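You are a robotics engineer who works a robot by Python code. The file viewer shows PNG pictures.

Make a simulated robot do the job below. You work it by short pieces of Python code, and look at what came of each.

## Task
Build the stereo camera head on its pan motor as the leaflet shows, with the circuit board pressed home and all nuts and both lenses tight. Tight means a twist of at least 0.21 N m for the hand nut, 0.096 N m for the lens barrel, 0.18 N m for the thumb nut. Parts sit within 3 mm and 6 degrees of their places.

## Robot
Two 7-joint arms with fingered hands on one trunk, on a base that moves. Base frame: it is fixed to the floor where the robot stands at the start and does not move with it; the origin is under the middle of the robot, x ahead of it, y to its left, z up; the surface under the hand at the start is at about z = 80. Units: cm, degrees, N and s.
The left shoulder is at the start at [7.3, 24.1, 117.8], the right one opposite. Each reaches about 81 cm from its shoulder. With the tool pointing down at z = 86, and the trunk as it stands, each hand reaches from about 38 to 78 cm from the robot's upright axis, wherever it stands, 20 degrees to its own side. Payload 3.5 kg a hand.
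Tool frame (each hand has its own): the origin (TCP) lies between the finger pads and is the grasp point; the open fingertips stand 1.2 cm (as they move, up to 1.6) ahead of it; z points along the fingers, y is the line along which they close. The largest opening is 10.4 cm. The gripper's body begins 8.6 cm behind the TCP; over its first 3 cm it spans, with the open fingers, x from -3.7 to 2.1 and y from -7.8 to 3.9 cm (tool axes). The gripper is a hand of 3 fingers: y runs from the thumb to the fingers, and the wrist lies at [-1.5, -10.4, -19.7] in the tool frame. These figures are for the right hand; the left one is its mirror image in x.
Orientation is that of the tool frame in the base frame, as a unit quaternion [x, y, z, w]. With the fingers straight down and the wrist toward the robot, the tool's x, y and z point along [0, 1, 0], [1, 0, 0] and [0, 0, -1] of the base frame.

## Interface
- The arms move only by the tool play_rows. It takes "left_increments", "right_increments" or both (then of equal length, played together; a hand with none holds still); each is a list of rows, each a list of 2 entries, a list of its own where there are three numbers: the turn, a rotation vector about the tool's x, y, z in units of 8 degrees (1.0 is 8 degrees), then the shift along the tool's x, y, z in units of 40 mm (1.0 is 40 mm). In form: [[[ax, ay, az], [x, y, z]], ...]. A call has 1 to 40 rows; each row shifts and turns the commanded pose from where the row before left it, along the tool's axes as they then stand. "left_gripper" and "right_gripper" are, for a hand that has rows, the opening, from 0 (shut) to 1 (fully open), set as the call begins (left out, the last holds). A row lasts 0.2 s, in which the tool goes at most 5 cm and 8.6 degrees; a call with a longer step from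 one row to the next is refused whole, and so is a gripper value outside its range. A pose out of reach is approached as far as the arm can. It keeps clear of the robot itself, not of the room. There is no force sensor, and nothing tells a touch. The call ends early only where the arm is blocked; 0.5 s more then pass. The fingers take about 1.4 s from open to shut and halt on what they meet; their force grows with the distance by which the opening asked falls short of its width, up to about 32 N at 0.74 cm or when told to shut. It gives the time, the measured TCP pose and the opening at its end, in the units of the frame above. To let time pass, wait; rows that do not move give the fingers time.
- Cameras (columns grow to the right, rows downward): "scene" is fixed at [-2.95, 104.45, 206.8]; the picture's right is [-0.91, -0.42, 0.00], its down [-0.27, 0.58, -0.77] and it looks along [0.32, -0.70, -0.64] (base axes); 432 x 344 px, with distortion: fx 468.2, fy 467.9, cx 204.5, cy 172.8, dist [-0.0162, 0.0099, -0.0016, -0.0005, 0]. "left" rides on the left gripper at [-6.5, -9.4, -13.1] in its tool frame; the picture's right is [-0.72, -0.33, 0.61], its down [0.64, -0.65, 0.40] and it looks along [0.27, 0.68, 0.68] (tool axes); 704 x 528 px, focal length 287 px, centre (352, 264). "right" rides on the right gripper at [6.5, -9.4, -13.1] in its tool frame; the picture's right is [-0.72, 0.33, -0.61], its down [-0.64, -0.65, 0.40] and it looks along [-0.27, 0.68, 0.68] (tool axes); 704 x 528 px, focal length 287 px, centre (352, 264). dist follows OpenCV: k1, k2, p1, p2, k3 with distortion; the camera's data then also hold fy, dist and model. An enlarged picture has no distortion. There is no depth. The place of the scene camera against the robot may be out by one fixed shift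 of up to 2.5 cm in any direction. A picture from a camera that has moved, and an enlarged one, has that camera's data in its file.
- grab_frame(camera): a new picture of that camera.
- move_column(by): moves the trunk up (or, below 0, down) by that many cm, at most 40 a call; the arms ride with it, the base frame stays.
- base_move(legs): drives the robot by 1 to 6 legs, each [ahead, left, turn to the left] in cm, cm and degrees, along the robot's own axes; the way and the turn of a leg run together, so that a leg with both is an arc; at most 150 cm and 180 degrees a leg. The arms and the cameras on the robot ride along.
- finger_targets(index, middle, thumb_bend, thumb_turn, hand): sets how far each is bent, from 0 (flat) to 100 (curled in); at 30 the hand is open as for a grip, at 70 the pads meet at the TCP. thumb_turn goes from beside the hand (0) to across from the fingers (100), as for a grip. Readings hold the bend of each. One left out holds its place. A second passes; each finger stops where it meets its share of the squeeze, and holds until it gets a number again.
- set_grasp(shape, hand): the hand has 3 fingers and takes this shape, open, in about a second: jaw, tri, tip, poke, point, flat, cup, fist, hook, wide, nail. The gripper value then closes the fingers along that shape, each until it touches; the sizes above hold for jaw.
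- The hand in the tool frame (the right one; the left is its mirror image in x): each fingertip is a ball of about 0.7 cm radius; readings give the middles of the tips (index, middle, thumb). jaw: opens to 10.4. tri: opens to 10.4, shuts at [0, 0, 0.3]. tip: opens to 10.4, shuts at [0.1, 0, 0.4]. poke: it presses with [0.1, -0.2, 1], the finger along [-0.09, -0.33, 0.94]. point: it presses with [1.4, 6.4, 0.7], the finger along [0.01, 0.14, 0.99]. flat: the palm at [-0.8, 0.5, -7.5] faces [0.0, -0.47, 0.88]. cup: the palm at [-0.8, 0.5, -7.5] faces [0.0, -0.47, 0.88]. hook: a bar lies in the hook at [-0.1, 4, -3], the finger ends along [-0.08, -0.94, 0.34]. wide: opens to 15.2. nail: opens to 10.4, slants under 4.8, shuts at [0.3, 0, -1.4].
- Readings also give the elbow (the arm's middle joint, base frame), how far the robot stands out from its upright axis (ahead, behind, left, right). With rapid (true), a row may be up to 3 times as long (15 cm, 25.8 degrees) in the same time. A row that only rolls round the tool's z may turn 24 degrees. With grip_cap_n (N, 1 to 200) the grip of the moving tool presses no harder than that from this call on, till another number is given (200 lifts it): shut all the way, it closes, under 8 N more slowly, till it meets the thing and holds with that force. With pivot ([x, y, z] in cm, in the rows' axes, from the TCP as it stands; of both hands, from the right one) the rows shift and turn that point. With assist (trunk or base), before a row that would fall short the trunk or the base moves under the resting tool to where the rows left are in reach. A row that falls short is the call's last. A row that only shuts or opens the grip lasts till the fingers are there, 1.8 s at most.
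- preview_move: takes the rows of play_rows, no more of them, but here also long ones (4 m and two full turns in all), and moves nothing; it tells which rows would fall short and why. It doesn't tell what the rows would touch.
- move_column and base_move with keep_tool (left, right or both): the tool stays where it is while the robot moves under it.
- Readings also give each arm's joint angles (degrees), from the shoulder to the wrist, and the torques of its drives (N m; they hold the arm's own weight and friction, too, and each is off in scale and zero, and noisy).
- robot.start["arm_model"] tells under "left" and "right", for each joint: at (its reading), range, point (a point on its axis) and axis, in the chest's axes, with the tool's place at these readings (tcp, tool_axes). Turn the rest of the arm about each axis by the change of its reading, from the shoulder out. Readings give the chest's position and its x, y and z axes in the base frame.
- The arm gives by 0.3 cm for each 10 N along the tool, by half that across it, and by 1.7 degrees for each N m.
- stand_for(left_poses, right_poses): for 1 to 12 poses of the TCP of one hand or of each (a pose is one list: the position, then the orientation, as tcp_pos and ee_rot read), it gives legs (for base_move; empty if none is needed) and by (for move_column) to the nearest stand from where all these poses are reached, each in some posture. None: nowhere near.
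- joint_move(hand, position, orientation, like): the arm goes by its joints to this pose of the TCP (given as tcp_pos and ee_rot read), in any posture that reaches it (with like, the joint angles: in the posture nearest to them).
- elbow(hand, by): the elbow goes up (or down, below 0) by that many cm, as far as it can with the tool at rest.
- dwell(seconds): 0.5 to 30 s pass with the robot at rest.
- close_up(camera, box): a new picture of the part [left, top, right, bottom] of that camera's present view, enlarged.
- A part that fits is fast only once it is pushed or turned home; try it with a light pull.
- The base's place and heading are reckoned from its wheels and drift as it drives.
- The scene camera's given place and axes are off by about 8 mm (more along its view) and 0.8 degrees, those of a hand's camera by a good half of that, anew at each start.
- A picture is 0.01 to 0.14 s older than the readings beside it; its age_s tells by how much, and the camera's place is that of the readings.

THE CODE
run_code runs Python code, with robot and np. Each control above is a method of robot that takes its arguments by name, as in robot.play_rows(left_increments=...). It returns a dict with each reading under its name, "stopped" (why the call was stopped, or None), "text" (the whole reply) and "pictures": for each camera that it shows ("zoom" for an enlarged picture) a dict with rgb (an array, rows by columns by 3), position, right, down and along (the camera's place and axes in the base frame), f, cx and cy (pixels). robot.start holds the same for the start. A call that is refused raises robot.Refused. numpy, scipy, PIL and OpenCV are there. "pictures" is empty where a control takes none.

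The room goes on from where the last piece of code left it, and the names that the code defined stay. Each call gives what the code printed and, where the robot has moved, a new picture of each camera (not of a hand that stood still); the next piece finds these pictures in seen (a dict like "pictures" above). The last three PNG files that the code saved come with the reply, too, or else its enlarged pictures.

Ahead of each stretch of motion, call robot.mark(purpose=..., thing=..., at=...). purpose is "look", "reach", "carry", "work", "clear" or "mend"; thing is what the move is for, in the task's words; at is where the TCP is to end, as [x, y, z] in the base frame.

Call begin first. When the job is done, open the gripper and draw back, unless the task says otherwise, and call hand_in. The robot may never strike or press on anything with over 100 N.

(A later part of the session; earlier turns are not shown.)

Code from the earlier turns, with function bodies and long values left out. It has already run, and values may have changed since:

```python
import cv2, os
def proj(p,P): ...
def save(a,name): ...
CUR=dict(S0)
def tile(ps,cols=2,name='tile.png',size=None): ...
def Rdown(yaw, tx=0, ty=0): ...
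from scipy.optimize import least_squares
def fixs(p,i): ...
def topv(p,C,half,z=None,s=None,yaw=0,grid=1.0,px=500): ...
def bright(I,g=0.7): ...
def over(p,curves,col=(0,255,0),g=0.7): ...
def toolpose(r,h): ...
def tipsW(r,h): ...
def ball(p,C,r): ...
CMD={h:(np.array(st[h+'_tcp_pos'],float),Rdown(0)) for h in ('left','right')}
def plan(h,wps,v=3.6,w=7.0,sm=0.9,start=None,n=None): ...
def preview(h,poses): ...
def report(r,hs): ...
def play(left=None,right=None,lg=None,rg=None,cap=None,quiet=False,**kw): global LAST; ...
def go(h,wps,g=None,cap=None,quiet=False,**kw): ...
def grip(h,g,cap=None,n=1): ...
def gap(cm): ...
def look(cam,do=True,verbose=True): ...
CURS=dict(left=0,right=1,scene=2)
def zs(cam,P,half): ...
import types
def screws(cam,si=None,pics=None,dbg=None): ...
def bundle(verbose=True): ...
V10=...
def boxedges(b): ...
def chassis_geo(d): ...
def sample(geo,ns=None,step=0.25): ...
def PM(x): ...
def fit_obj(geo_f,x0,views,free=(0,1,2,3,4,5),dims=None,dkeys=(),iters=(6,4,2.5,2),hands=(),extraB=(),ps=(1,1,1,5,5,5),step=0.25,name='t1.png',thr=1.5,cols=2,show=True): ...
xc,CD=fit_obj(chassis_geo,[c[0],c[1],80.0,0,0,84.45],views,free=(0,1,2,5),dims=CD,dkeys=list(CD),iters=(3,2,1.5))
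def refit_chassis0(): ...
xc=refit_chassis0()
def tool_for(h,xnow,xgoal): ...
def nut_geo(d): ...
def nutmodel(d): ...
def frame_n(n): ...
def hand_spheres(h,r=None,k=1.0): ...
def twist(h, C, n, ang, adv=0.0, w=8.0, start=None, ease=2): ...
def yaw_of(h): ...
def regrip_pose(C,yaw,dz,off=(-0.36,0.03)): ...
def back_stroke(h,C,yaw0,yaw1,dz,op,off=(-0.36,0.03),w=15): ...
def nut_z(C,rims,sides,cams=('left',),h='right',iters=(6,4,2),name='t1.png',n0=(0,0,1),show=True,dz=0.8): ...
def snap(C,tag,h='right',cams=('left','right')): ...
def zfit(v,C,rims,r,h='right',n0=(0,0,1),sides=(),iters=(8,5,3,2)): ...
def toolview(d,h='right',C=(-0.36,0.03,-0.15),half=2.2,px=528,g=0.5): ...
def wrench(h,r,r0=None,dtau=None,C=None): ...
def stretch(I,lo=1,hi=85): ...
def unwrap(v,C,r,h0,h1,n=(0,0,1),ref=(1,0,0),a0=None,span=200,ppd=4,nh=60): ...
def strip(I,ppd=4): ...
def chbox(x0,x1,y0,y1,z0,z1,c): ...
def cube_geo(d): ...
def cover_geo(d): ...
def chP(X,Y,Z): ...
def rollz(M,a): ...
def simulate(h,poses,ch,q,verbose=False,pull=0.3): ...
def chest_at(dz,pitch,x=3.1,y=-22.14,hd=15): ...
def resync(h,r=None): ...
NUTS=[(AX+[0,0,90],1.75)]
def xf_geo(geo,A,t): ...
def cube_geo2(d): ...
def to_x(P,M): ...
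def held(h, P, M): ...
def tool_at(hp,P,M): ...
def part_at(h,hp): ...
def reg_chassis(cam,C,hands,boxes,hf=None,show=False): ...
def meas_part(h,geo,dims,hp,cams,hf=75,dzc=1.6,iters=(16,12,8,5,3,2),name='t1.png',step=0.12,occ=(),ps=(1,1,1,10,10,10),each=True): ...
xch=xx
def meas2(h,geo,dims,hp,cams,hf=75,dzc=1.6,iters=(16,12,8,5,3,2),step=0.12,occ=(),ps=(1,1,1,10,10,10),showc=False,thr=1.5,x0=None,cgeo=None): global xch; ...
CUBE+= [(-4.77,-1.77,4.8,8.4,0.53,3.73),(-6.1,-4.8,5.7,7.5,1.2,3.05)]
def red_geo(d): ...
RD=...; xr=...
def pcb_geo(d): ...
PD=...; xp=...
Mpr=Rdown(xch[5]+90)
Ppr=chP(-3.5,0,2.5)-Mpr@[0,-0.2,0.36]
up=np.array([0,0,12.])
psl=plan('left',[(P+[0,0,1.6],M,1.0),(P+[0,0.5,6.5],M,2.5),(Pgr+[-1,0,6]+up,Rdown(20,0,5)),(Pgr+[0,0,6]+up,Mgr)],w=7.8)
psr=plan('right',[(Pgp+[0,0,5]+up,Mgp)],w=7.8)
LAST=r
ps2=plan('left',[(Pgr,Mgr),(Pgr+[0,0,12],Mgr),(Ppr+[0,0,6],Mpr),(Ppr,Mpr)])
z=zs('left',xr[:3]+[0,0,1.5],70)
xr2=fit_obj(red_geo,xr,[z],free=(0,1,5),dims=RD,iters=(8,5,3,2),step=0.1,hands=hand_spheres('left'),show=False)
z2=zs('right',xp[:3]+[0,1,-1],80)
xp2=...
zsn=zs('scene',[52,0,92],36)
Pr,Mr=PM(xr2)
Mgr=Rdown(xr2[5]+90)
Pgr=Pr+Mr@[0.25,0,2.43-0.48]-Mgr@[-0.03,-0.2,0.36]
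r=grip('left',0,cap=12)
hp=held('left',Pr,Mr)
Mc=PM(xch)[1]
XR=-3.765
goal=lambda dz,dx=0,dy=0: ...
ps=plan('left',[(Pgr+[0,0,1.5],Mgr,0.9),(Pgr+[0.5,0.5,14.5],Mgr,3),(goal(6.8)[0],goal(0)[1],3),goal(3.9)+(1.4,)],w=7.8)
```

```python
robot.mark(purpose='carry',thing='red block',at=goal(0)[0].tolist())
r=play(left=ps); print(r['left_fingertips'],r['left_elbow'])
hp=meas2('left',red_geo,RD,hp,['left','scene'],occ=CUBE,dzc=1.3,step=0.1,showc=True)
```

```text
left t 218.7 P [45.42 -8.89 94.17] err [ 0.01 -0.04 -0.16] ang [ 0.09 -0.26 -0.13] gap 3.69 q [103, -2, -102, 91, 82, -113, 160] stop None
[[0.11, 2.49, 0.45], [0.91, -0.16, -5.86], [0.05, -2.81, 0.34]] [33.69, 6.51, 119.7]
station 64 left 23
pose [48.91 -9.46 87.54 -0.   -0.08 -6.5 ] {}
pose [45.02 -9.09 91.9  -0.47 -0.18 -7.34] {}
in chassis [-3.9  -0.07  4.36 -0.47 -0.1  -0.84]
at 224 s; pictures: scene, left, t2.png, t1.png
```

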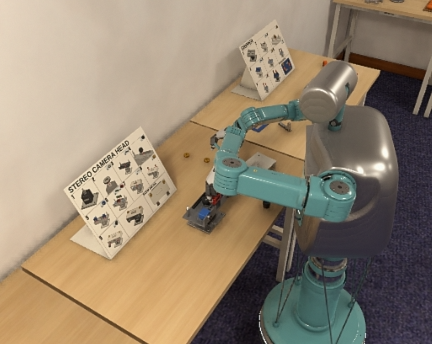

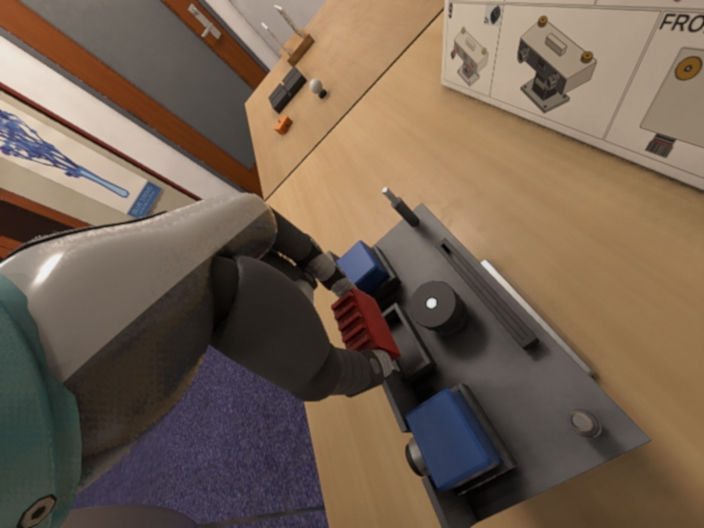

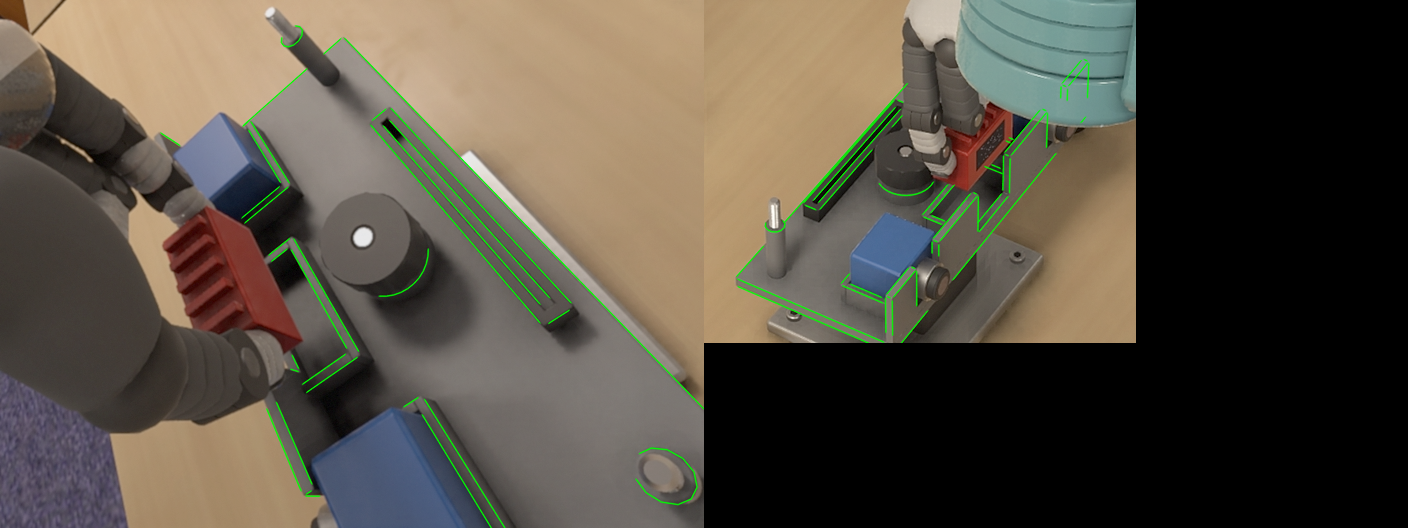

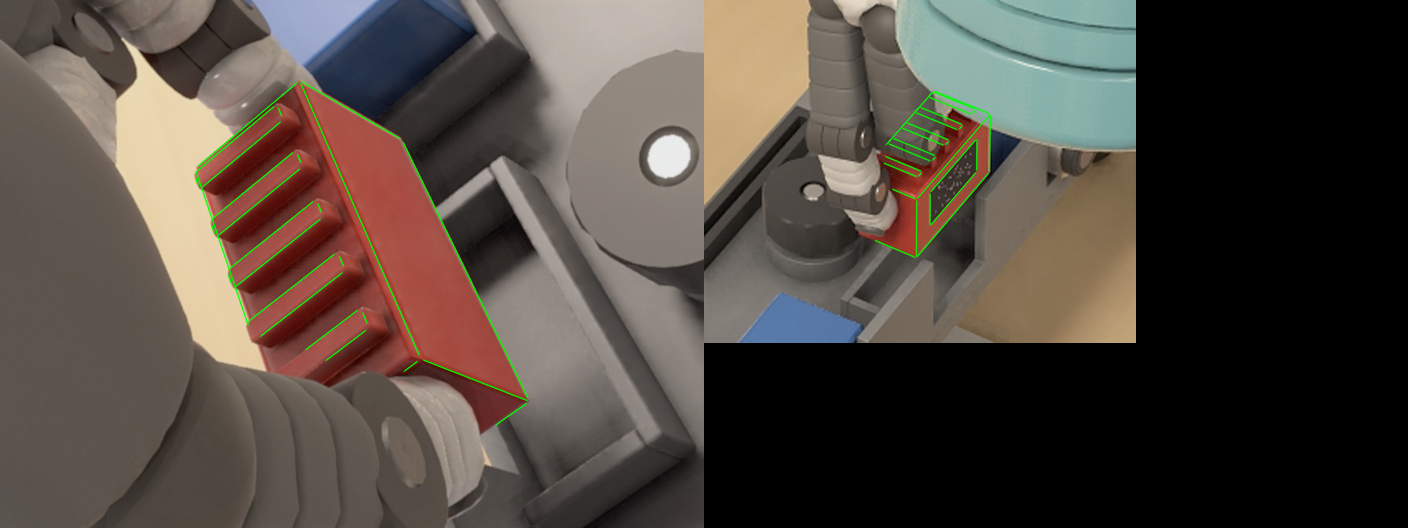

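```python
Mc=PM(xch)[1]
r=go('left',[goal(3.7,0.15)+(0.25,),goal(2.0,0.1)+(0.6,),goal(1.45,-0.01)+(0.4,),goal(0.9,-0.01)+(0.25,)],sm=0.5); print(r['left_fingertips'],r['right_tcp_pos'],r['right_finger_gap'])
hp=meas2('left',red_geo,RD,hp,['left','scene'],occ=CUBE,dzc=1.3,step=0.1)
```

```text
left t 228.4 P [45.5  -8.83 91.32] err [-0.05 -0.02 -0.09] ang [ 0.09 -0.1   0.06] gap 3.73 q [97, -3, -102, 88, 76, -114, 160] stop None
[[0.11, 2.49, 0.45], [0.91, -0.16, -5.86], [0.12, -2.71, 0.3]] [54.8, -41.2, 88.24] 9.65
station 65 left 15
pose [48.9  -9.45 87.56  0.01 -0.15 -6.55] {}
pose [45.2  -9.   89.02  0.04 -2.59 -7.  ] {}
in chassis [-3.73  0.02  1.48  0.03 -2.44 -0.44]
at 233 s; pictures: scene, left, t1.png
```

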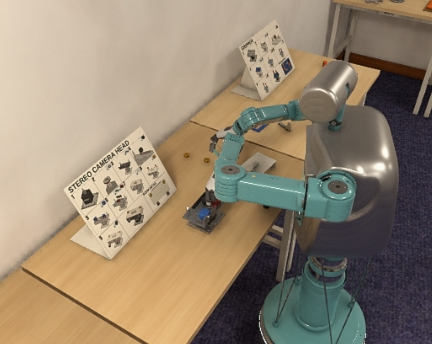

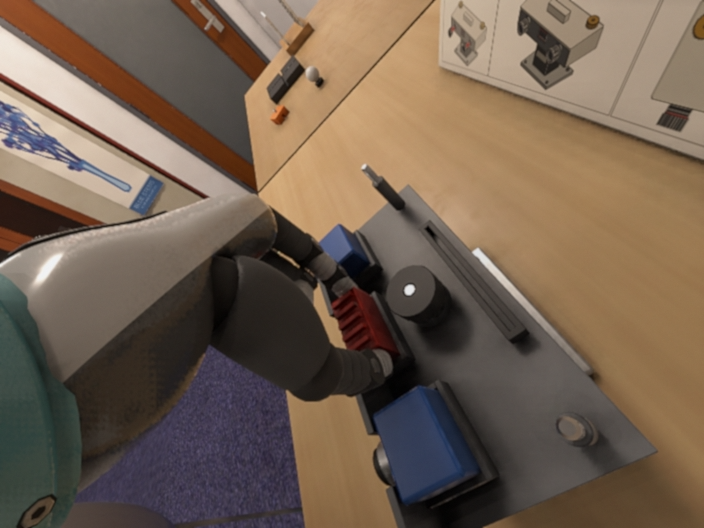

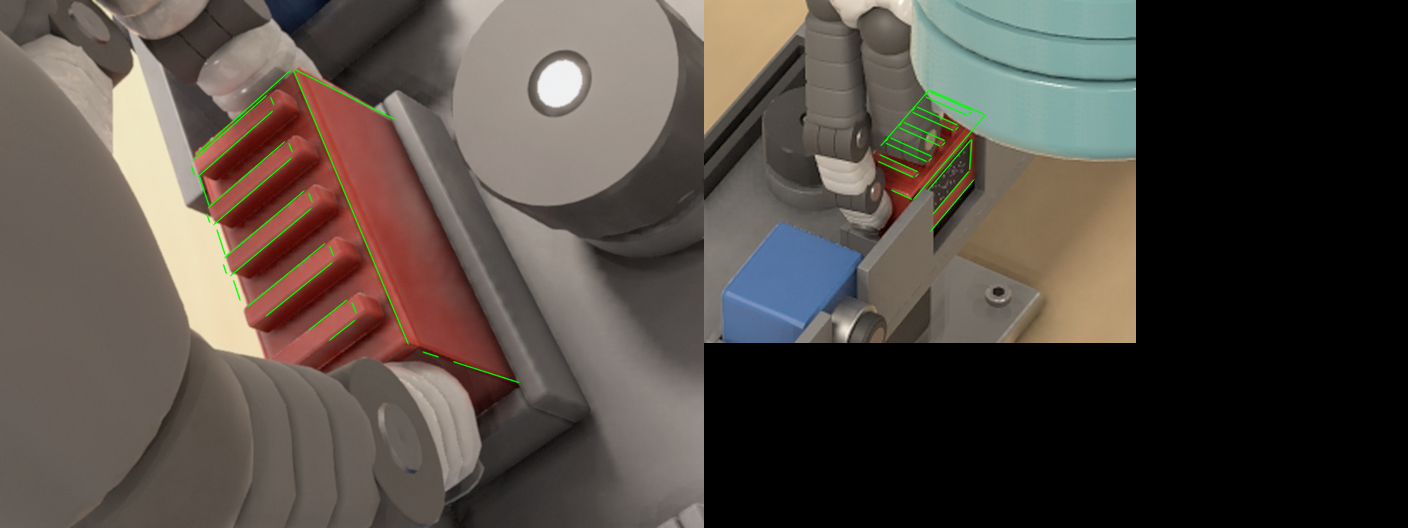

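```python
P,M=CMD['left']
r=go('left',[(P+[0,0,-0.92],M,0.25)],sm=0.4); print(r['left_fingertips'],r['right_fingertips'],r['right_bend'])
hp=meas2('left',red_geo,RD,hp,['left','scene'],occ=CUBE,dzc=1.3,step=0.1,ps=(1,1,1,1,1,1))
```

```text
left t 236.7 P [45.37 -8.87 90.38] err [-0.18 -0.06 -0.11] ang [0.1  0.01 0.06] gap 3.77 q [95, -3, -101, 88, 74, -114, 159] stop None
[[-0.05, 2.5, 0.35], [0.91, -0.16, -5.86], [-0.02, -2.83, 0.29]] [[0.55, 5.66, 0.29], [-1.11, 5.9, 0.35], [0.04, -5.89, 0.13]] [31.0, 30.0, 35.0, 97.0]
station 66 left 17
pose [48.91 -9.45 87.56  0.05 -0.2  -6.47] {}
pose [45.18 -8.99 88.26  0.08  0.21 -6.06] {}
in chassis [-3.76  0.04  0.71  0.03  0.41  0.41]
at 242 s; pictures: scene, left, t1.png
```

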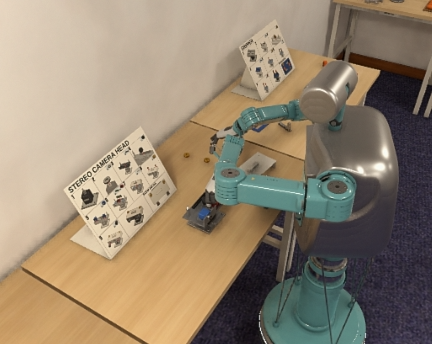

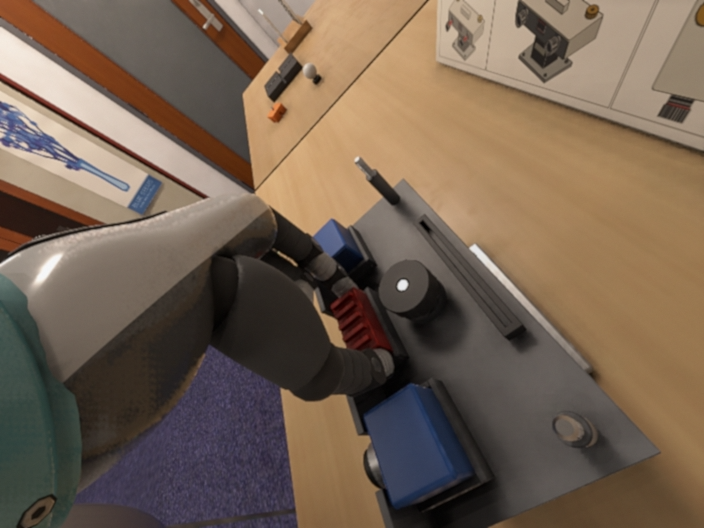

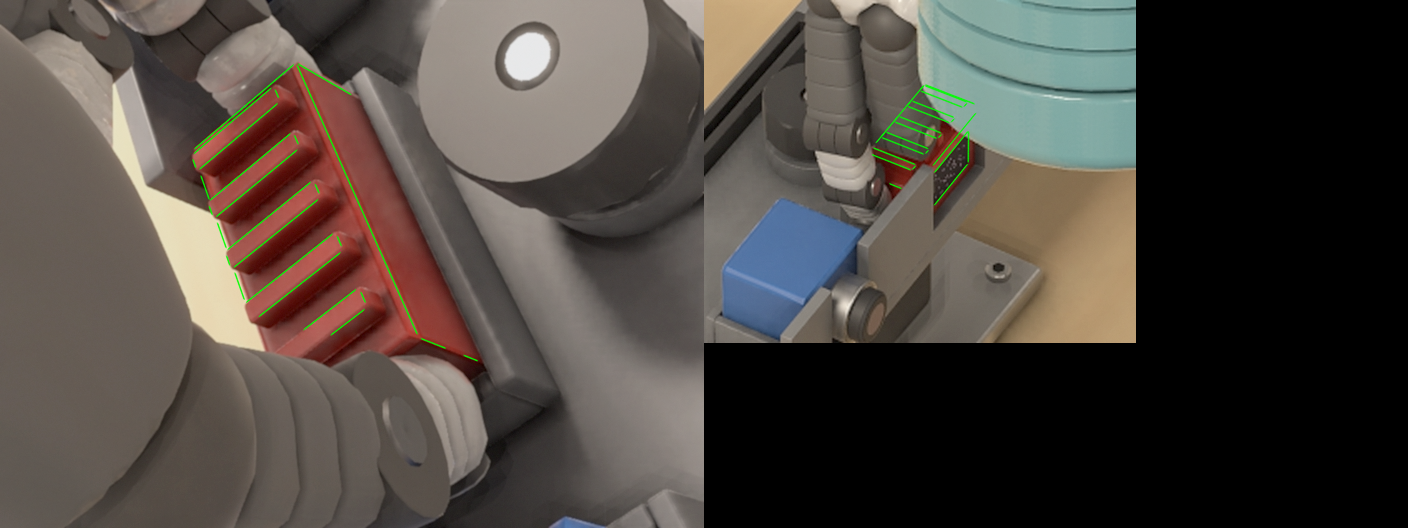

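```python
robot.mark(purpose='clear',thing='red block',at=[52,19,97])
P,M=CMD['left']
play(left=[(P,M)]*2,lg=gap(4.8),quiet=True)
psl=plan('left',[(P+[0,0,1.6],M,0.8),(P+[0,0,7.5],M,2.5),([50,8,100],Rdown(15)),([52,19,97],Rdown(-50))],w=7.8)
Pp,Mpp=PM((xp+xp2)/2); Mgp=Rdown(xp[5]); Pgp=Pp+Mpp@[0,2.25,-0.5]-Mgp@[-0.15,0,0.36]
print(preview('left',psl))
play(left=psl[:7],quiet=True)
robot.mark(purpose='reach',thing='circuit board',at=Pgp.tolist())
psr=plan('right',[(Pgp+[0,0,2.0],Mgp,0.5),(Pgp,Mgp,0.4)],sm=0.6)
r=play(left=psl[7:],right=psr,rg=gap(2.0)); print(r['right_fingertips'])
look('left',do=False); screws('left'); look('right',do=False); bundle(False)
z2=zs('right',xp[:3]+[0,1,-1],80); T=tipsW(r,'right')
save(over(z2,[ball(z2,t,0.7) for t in T]+[c@Mpp.T+Pp for c in sample(pcb_geo(PD))[0]]),'t2.png')
za=zs('left',chP(-3,0,2),70)
xx=fit_obj(chassis_geo,xch,[zs('left',chP(-1,0,2),100),zs('scene',chP(-1,0,2),30)],dims=CD,iters=(6,4,2),hands=NUTS,extraB=CUBE+[(-4.77,-2.77,-2.2,2.2,.5,3.3)],show=False)
xrr=fit_obj(red_geo,to_x(chP(XR,0,0.55),PM(xx)[1]),[za,zs('scene',chP(-3,0,2),18)],dims=RD,iters=(8,5,3,2),step=0.1,extraB=[tuple(np.array(b)-np.repeat([XR,0,0.55],2)) for b in list(chassis_geo(CD)[2])+CUBE]); print(PM(xx)[1].T@(xrr[:3]-xx[:3])); xch=xx
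```

```text
every row is in reach
left fingertips at the last pose, as now bent (base frame): [[53.9, 16.6, 96.4], [52.4, 19.8, 101.5], [49.9, 21.4, 96.5]]
left t 250.1 P [51.8  18.95 96.87] err [-0.2  -0.05 -0.13] ang [-0.1  -0.4  -0.12] gap 4.75 q [104, 52, -101, 76, 123, -58, -51] stop None
right t 250.1 P [ 54.63 -40.98  83.07] err [-0.07  0.14 -0.04] ang [-0.17 -0.15  0.  ] gap 2.0 q [21, 54, -30, 126, 19, -86, 67] stop None
[[0.6, 1.67, 0.4], [-1.06, 1.66, 0.42], [-0.1, -1.83, 0.35]]
station 67 left 61
station 68 right 0
pose [48.88 -9.46 87.59 -0.07 -0.   -6.53] {}
pose [45.32 -9.41 87.86 -0.55  0.41 -6.5 ] {}
[-3.545 -0.358  0.269]
at 250 s; pictures: scene, right, left, t2.png, t1.png
```

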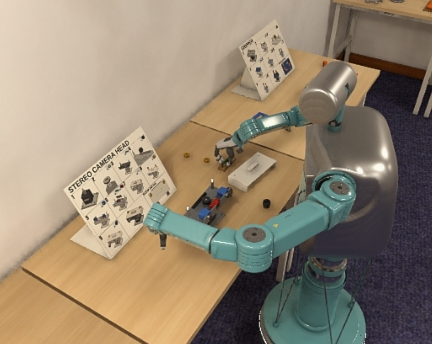

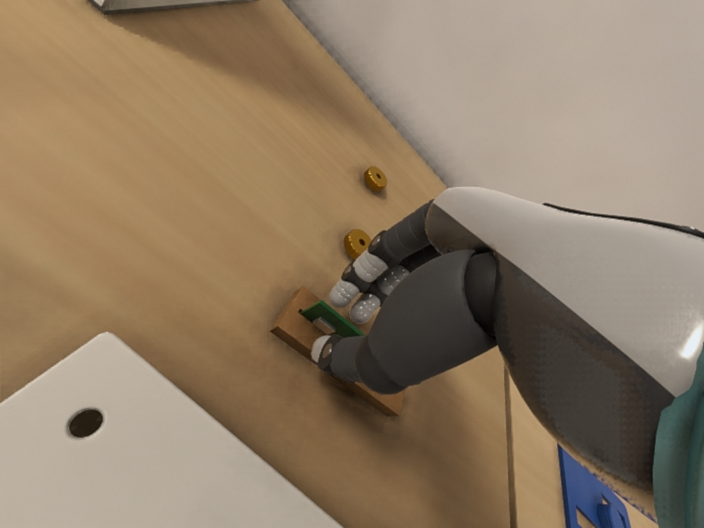

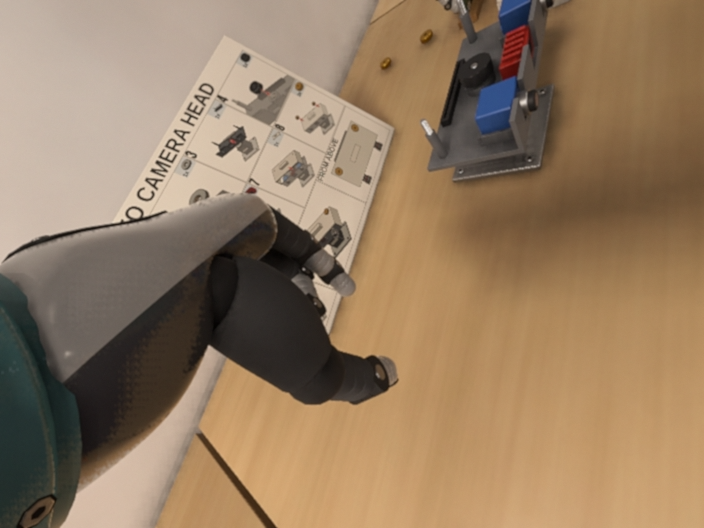

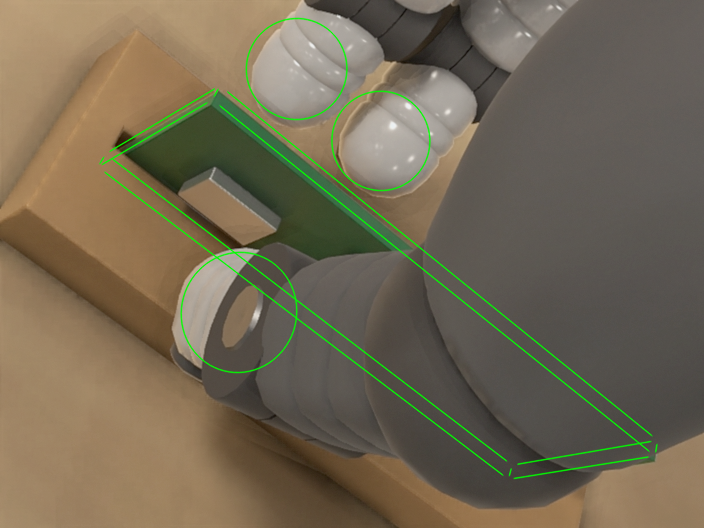

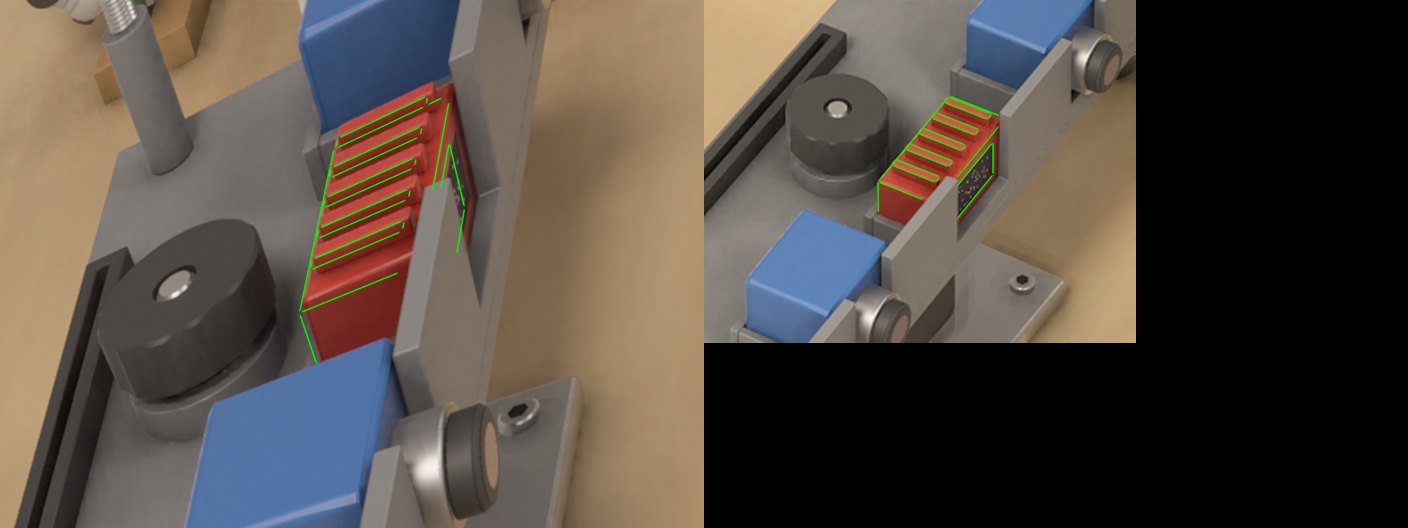

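```python
r=grip('right',0,cap=18)
hp=held('right',Pp,Mpp)
robot.mark(purpose='carry',thing='circuit board',at=chP(2.9,2.4,3.6).tolist())
r=go('right',[(Pgp+[0,0,1.2],Mgp,0.5),(Pgp+[0,0,4],Mgp,1.5)],sm=0.5); print(r['right_fingertips'])
look('right',do=False)
P,M=part_at('right',hp); z2=zs('right',P+[0,1,-1.5],110); z3=zs('scene',P+[0,0,-1.5],18)
x,PD=fit_obj(pcb_geo,to_x(P,M),[z2,z3],dims=PD,dkeys=['h'],iters=(20,14,8,5,3,2),step=0.1,hands=hand_spheres('right',k=1.1),ps=(1,1,1,10,10,10))
```

```text
right t 251.4 P [ 54.68 -41.13  83.08] err [-0.02 -0.01 -0.03] ang [-0.17 -0.15  0.  ] gap 0.0 q [22, 54, -30, 126, 19, -86, 67] stop None
  tips [[0.6, 0.64, 0.39], [-1.06, 0.61, 0.54], [0.08, -0.78, 0.26]] bend [70.0, 70.0, 69.0, 100.0]
right t 253.1 P [ 54.54 -41.19  87.05] err [-0.16 -0.07 -0.06] ang [-0.17 -0.15  0.  ] gap 0.0 q [25, 55, -27, 130, 24, -92, 66] stop None
[[0.49, 0.55, 0.26], [-1.04, 0.51, 0.36], [0.06, -0.57, 0.2]]
station 69 right 0
pose [ 53.48 -43.24  87.81  -0.3    8.13 -20.1 ] {'h': 1.95}
at 253 s; pictures: scene, right, t1.png
```

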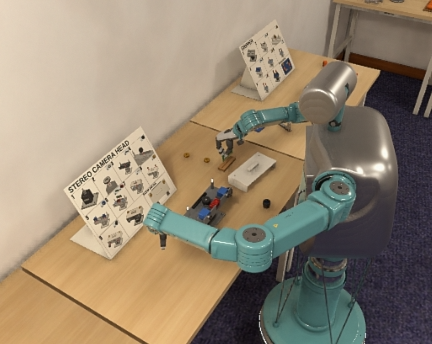

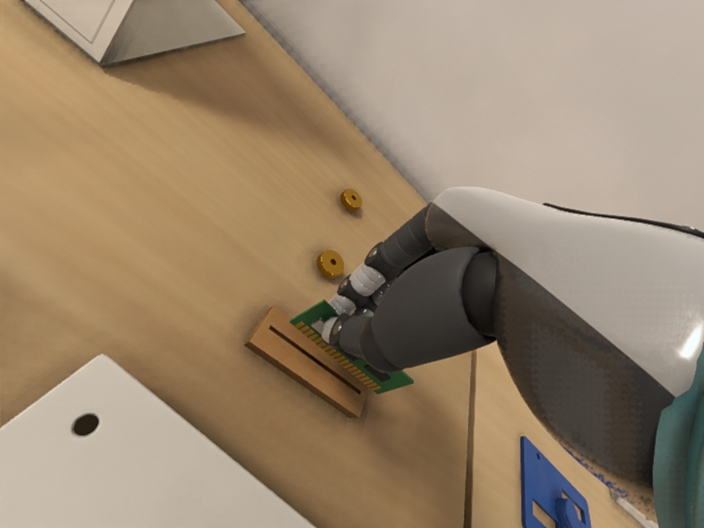

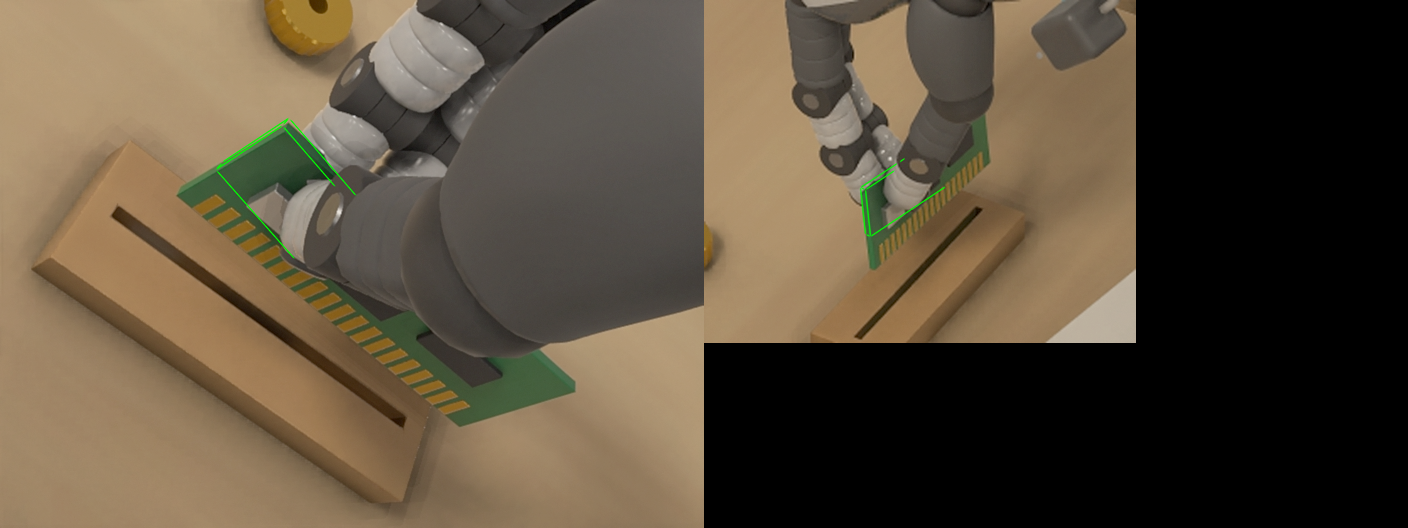

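```python
def pnp(obs,x0,extra0=()):
    # obs: (view, point(fn of extra), u, v)
    f=lambda y: np.concatenate([proj(v,PM(y[:6])[1]@np.array(p(y[6:]) if callable(p) else p)+y[:3])-[u,w_] for v,p,u,w_ in obs])
    s=least_squares(f,np.r_[x0,extra0]); print('pnp',s.x.round(2),abs(s.fun).max().round(1)); return s.x
t_,b_=0.12,4.21
y=pnp([(z2,(-t_,b_,0),283,127),(z2,lambda e:(-t_,b_,-e[0]),178,195),(z2,(-t_,-b_,0),575,392),(z2,lambda e:(-t_,-b_,-e[0]),459,426),(z3,lambda e:(-t_,b_,-e[0]),170,269),(z3,(-t_,b_,0),162,191),(z3,lambda e:(-t_,-b_,-e[0]),285,161)],to_x(P,M),[3.0])
PD['h']=y[6]
x,PD=fit_obj(pcb_geo,y[:6],[z2,z3],dims=PD,dkeys=['h'],iters=(4,3,2),step=0.1,hands=hand_spheres('right',k=1.1),ps=(1,1,1,10,10,10))
P,M=PM(x); Pt,Mt=toolpose(LAST,'right'); print('tips in board frame',[(M.T@(t-P)).round(2).tolist() for t in tipsW(LAST,'right')])
```

```text
pnp [ 54.53 -43.58  87.13   5.61  11.37  -6.05   3.  ] 2.7
pose [ 54.64 -43.73  86.86   4.96  10.76  -7.12] {'h': 3.1}
tips in board frame [[0.16, 2.98, -0.3], [0.12, 1.45, -0.28], [-0.96, 2.55, -0.42]]
at 253 s; pictures: t1.png
```

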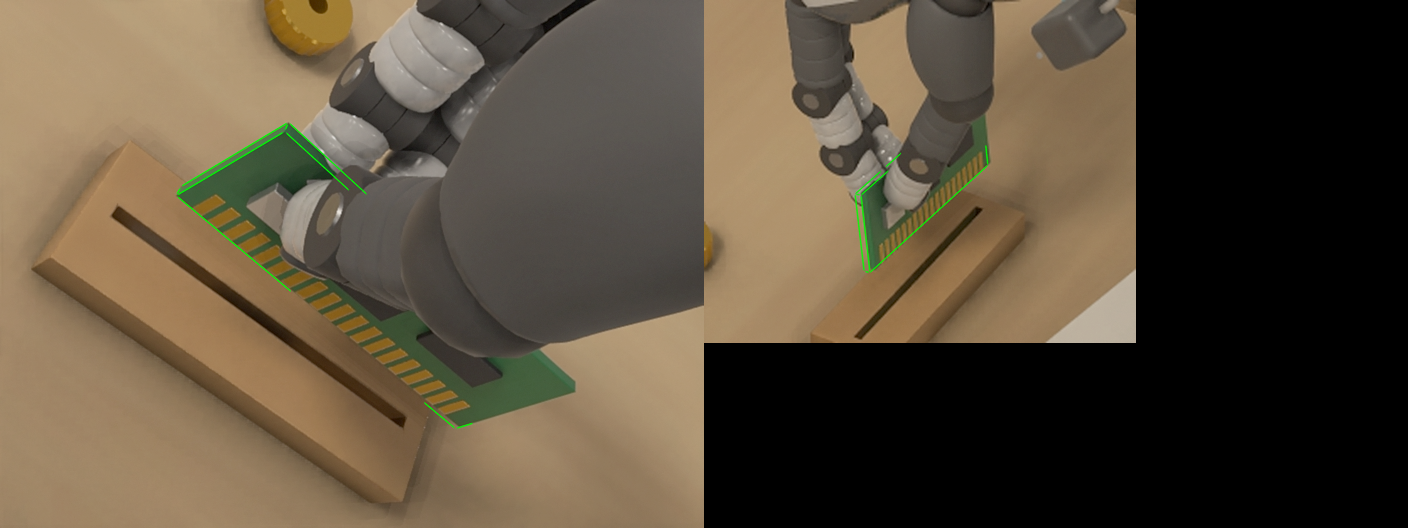

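```python
PD['h']=3.0; P,M=PM(y[:6]); hp=held('right',P,M); Mc=PM(xch)[1]; XS=2.905
goal=lambda zb,dx=0,dy=0: tool_at(hp,chP(XS+dx,dy,zb+3.0),Mc)   # zb: height of the board's lower edge
Pn_,Mn_=CMD['right']
ps=plan('right',[(Pn_+[0,3,9],Mn_,2.5),(goal(7.5)[0]+[0,-5,0],goal(0)[1],3),(goal(6.5)[0],goal(0)[1],2),goal(2.1)+(1.3,)],w=7)
print(preview('right',ps+[goal(0.5)])); print([(p[0]+p[1]@hp[0]-[0,0,3]).round(1).tolist() for p in ps])
```

```text
every row is in reach
right fingertips at the last pose, as now bent (base frame): [[52.7, -6.9, 90.5], [52.3, -8.5, 90.6], [51.5, -7.3, 90.4]]
[[54.5, -43.3, 84.9], [54.5, -42.8, 86.4], [54.5, -42.1, 88.5], [54.5, -41.2, 90.7], [54.4, -39.8, 92.4], [54.2, -37.5, 93.2], [53.9, -34.7, 93.6], [53.6, -31.8, 93.8], [53.3, -28.9, 94.0], [53.0, -26.0, 94.2], [52.7, -23.0, 94.5], [52.3, -20.1, 94.7], [52.1, -17.3, 94.8], [51.9, -14.7, 94.8], [51.8, -12.6, 94.6], [51.8, -11.0, 94.1], [51.8, -10.1, 93.2], [51.8, -9.8, 92.1], [51.8, -9.8, 90.9], [51.8, -9.8, 90.1], [51.8, -9.8, 89.7]]
at 253 s; pictures: scene
```

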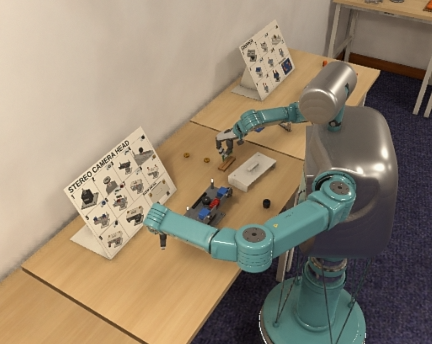

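```python
r=play(right=ps); print(r['right_fingertips'])
RED=[(-4.77,-2.77,-2.2,2.2,.5,3.3)]
def views_ch(cams,h,C,boxes=()):
    global xch
    for c in cams:
        if c!='scene': look(c,do=False); screws(c)
    bundle(False); zc=[]
    for c in cams:
        dist=np.linalg.norm(CUR[c]['position']-C); zc.append(zs(c,chP(0,1,2),min(230,max(58,287*11/dist)) if c!='scene' else 30))
    xch=fit_obj(chassis_geo,xch,zc,dims=CD,iters=(6,4,2),hands=hand_spheres(h,k=1.15)+NUTS,extraB=list(boxes)+CUBE+RED,name='t3.png',show=False,ps=(.2,.2,.2,.2,.2,1))
P,M=part_at('right',hp); views_ch(['right','left'],'right',P,[(2.7,3.1,-4.2,4.2,2.1,5.1)])
def pcb_views():
    P,M=part_at('right',hp); return zs('right',P+[0,0.7,-1.8],115),zs('left',P+[0,0,-1.5],58)
va,vb=pcb_views()
def pcb_over(x,vs,name='t1.png'):
    P,M=PM(x); cs=[c@M.T+P for c in sample(pcb_geo(PD),step=0.1)[0]]
    sl=[np.array([chP(XS+a*0.15,b*4.25,1.46) for a,b in((1,1),(1,-1),(-1,-1),(-1,1),(1,1))])]
    tile([over(dict(v,rgb=over(v,sl,col=(255,0,0))),cs,g=1) for v in vs],2,name)
tile([bright(cv2.resize(v['rgb'],None,fx=1.4,fy=1.4,interpolation=cv2.INTER_CUBIC)) for v in (va,vb)],2,'t2.png')
pcb_over(to_x(P,M),[va,vb])
```

```text
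right t 257.7 P [51.96 -7.33 92.35] err [-0.    0.01 -0.06] ang [-0.11 -0.01 -0.06] gap 0.0 q [92, -2, -98, 91, 41, -108, 111] stop None
[[0.69, 0.63, 0.38], [-1.18, 0.49, 0.47], [0.06, -0.57, 0.2]]
station 70 right 73
station 71 left 62
pose [48.89 -9.46 87.59 -0.09  0.02 -6.52] {}
at 258 s; pictures: scene, right, t2.png, t1.png
```

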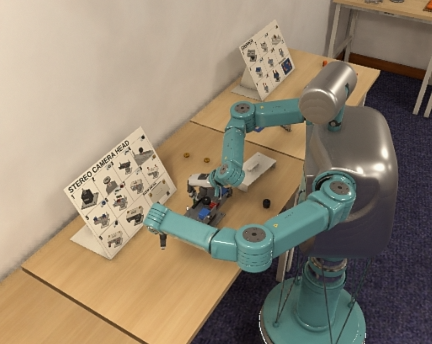

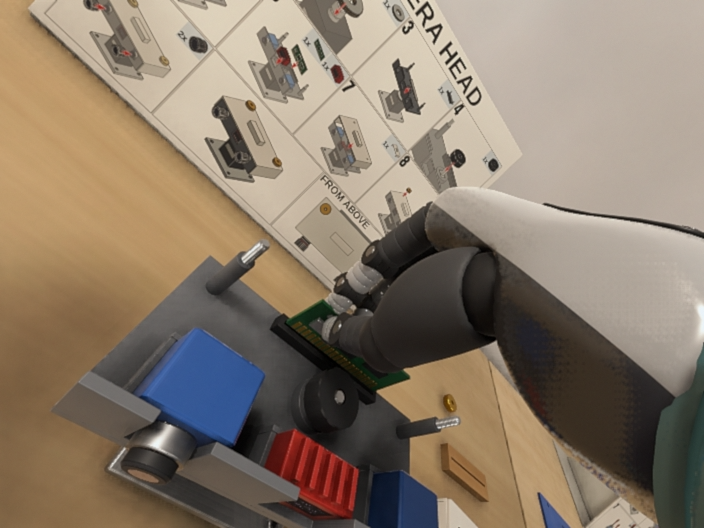

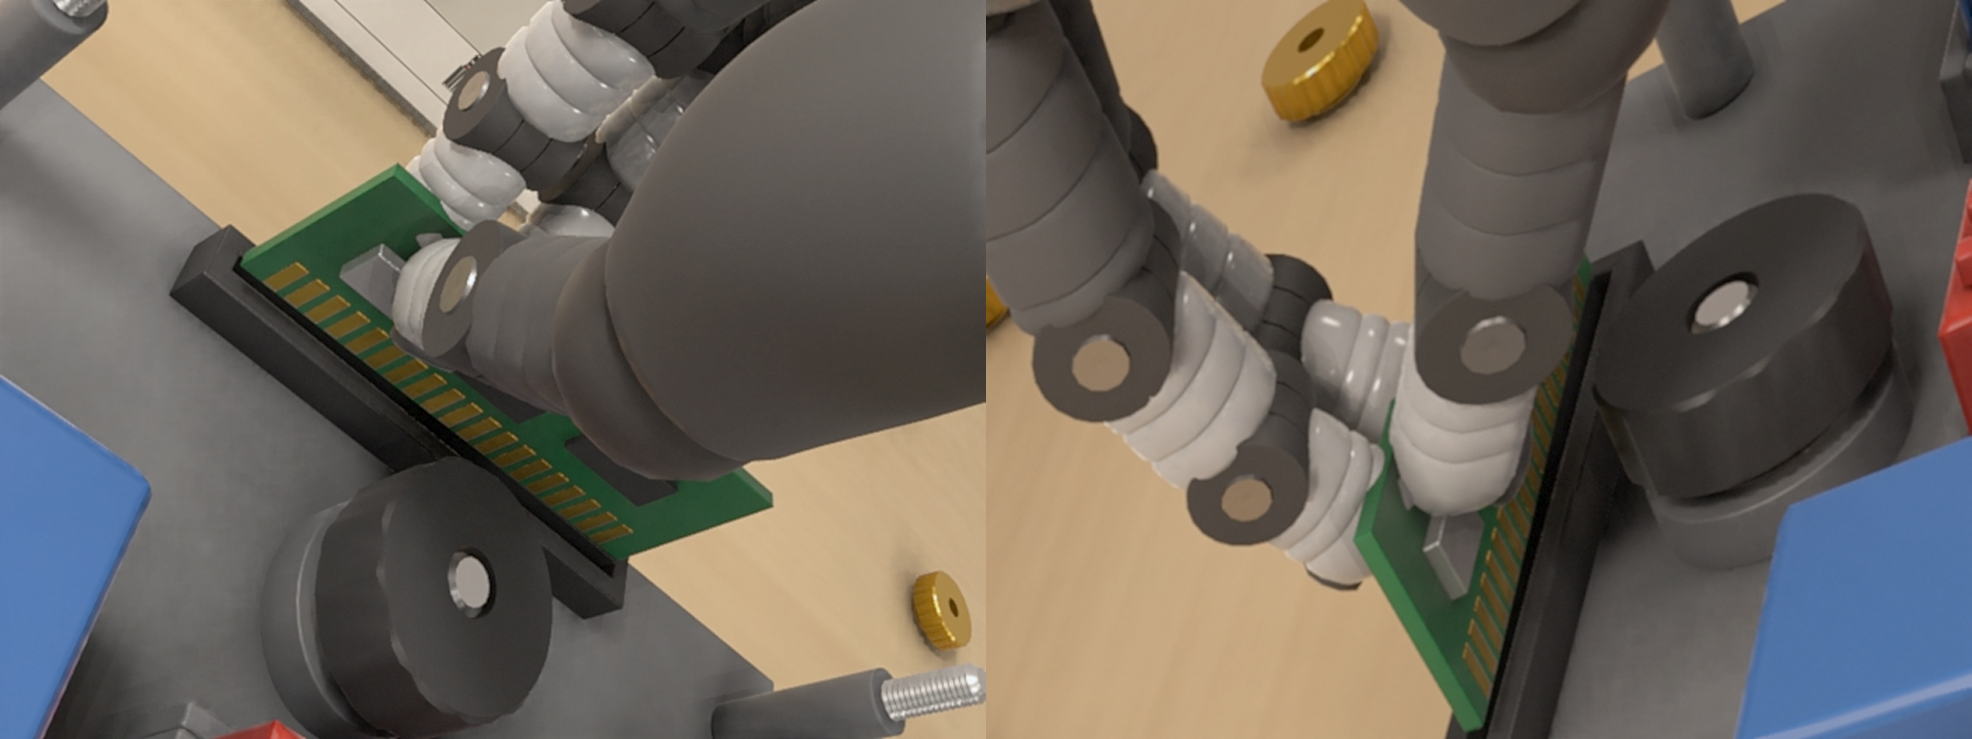

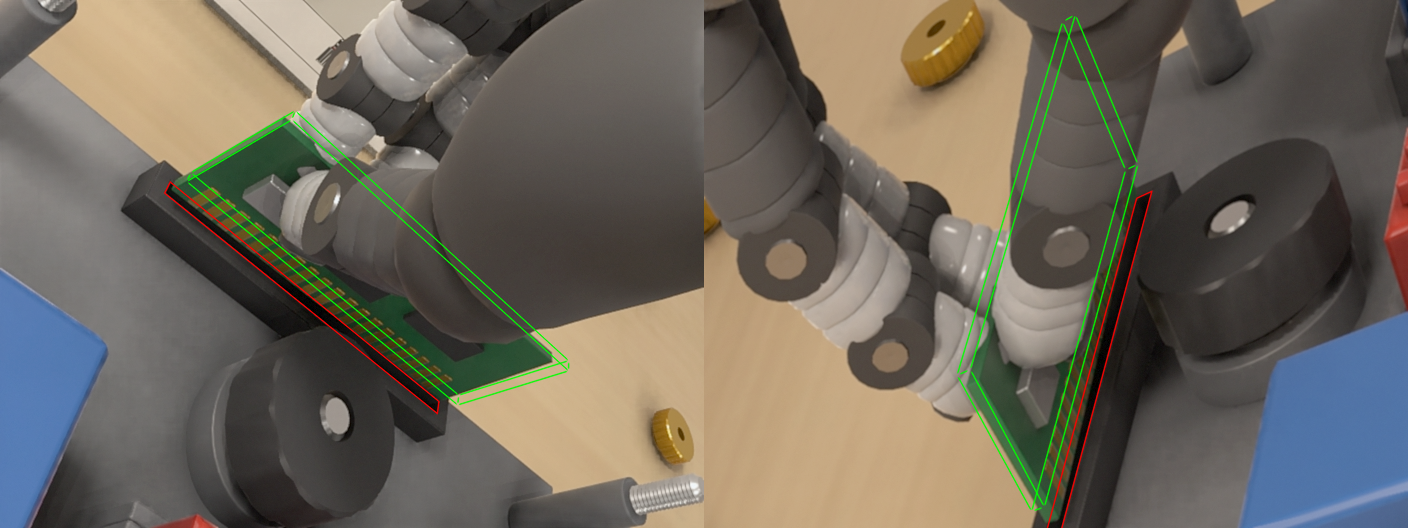

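```python
def green(v):
    a=v['rgb'].astype(float); g=(a[...,1]-np.maximum(a[...,0],a[...,2]))/(a.sum(2)/3+15)
    G=np.clip(g*500+40,0,255).astype(np.uint8); return dict(v,rgb=np.repeat(G[...,None],3,2))
def pcb_front(d):
    g=types.SimpleNamespace(**d); bx=(-g.t,g.t,-g.b,g.b,-g.h,0); return boxedges(bx),[],[bx]
def in_ch(x,dz=0):
    P,M=PM(x); Pb,Mb=PM(xch); o=to_x(Mb.T@(P+M@[0,0,dz]-Pb),Mb.T@M); print('in chassis',o.round(2)); return o
h_=3.0; s=1.4
y=pnp([(va,(-t_,b_,0),391/s,176/s),(va,(t_,b_,0),397/s,164/s),(va,lambda e:(-t_,b_,-e[0]),241/s,265/s),(va,(-t_,-b_,0),773/s,507/s),(va,(t_,-b_,0),772/s,493/s),(va,lambda e:(-t_,-b_,-e[0]),617/s,562/s),
 (vb,(t_,b_,0),370/s,538/s),(vb,(-t_,b_,0),385/s,540/s),(vb,lambda e:(-t_,b_,-e[0]),494/s,730/s),(vb,lambda e:(t_,b_,-e[0]),478/s,726/s),(vb,lambda e:(-t_,-b_,-e[0]),605/s,277/s)],to_x(P,M),[3.0])
PD['h']=y[6]; in_ch(y[:6],-y[6]); pcb_over(y[:6],[va,vb])
```

```text
pnp [51.89 -9.76 92.34  1.37  1.91 -3.98  3.02] 5.7
in chassis [2.92 0.11 1.73 1.46 1.89 2.54]
at 258 s; pictures: t1.png
```

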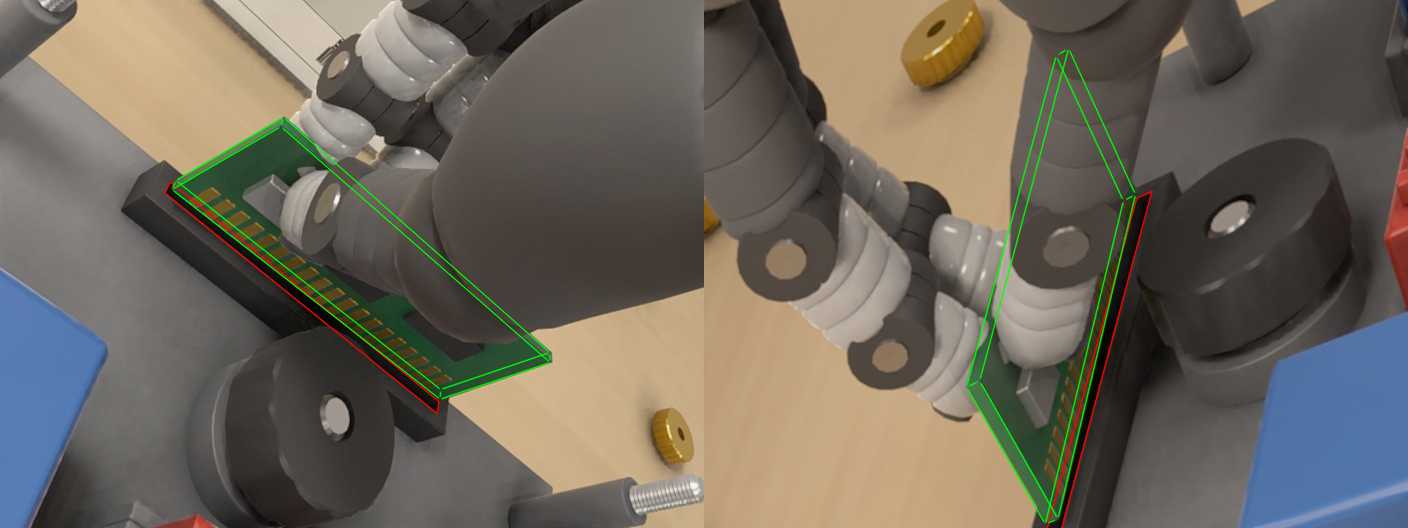

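```python
def fit_pcb(x0,vs,dk=(),iters=(6,4,3,2),occ=()):
    global PD
    P,M=PM(x0); Pb,Mb=PM(xch); t=Mb.T@(P-Pb)
    oc=[tuple(np.array(b)-np.repeat(t,2)) for b in [(-1.4,1.4,-1.4,1.4,1.4,3.15)]+list(occ)]
    o=fit_obj(pcb_geo,x0,[green(v) for v in vs],dims=PD,dkeys=dk,iters=iters,step=0.08,hands=hand_spheres('right',k=1.0),ps=(1,1,1,10,10,10),thr=12,extraB=oc,name='t2.png')
    if dk: o,PD=o
    in_ch(o,-PD['h']); return o
x=fit_pcb(y[:6],[va,vb],dk=['b','h'])
P,M=PM(x); print('tips in board frame',[(M.T@(t-P)).round(2).tolist() for t in tipsW(LAST,'right')])
v=fixs(V10['chassis'],10); P0_,M0_=PM(xc)
xc=refit_chassis0(); P0_,M0_=PM(xc)
tile([topv(v,P0_+M0_@[2.9,s_*4.2,1.46],0.7,yaw=xc[5],grid=0.1) for s_ in (1,-1)]+[topv(va,chP(2.9,s_*4.2,1.46),0.7,yaw=xch[5],grid=0.1) for s_ in (1,-1)],4,'t1.png',size=(420,420))
```

```text
pose [51.82 -9.66 92.46  0.49  1.6  -4.47] {'b': 4.14, 'h': 3.1}
in chassis [2.85 0.16 1.78 0.58 1.58 2.05]
tips in board frame [[0.71, 2.94, -0.43], [0.46, 1.08, -0.35], [-0.54, 2.39, -0.46]]
pose [ 69.88 -31.39  80.     0.     0.    84.58] {}
at 258 s; pictures: t2.png, t1.png
```

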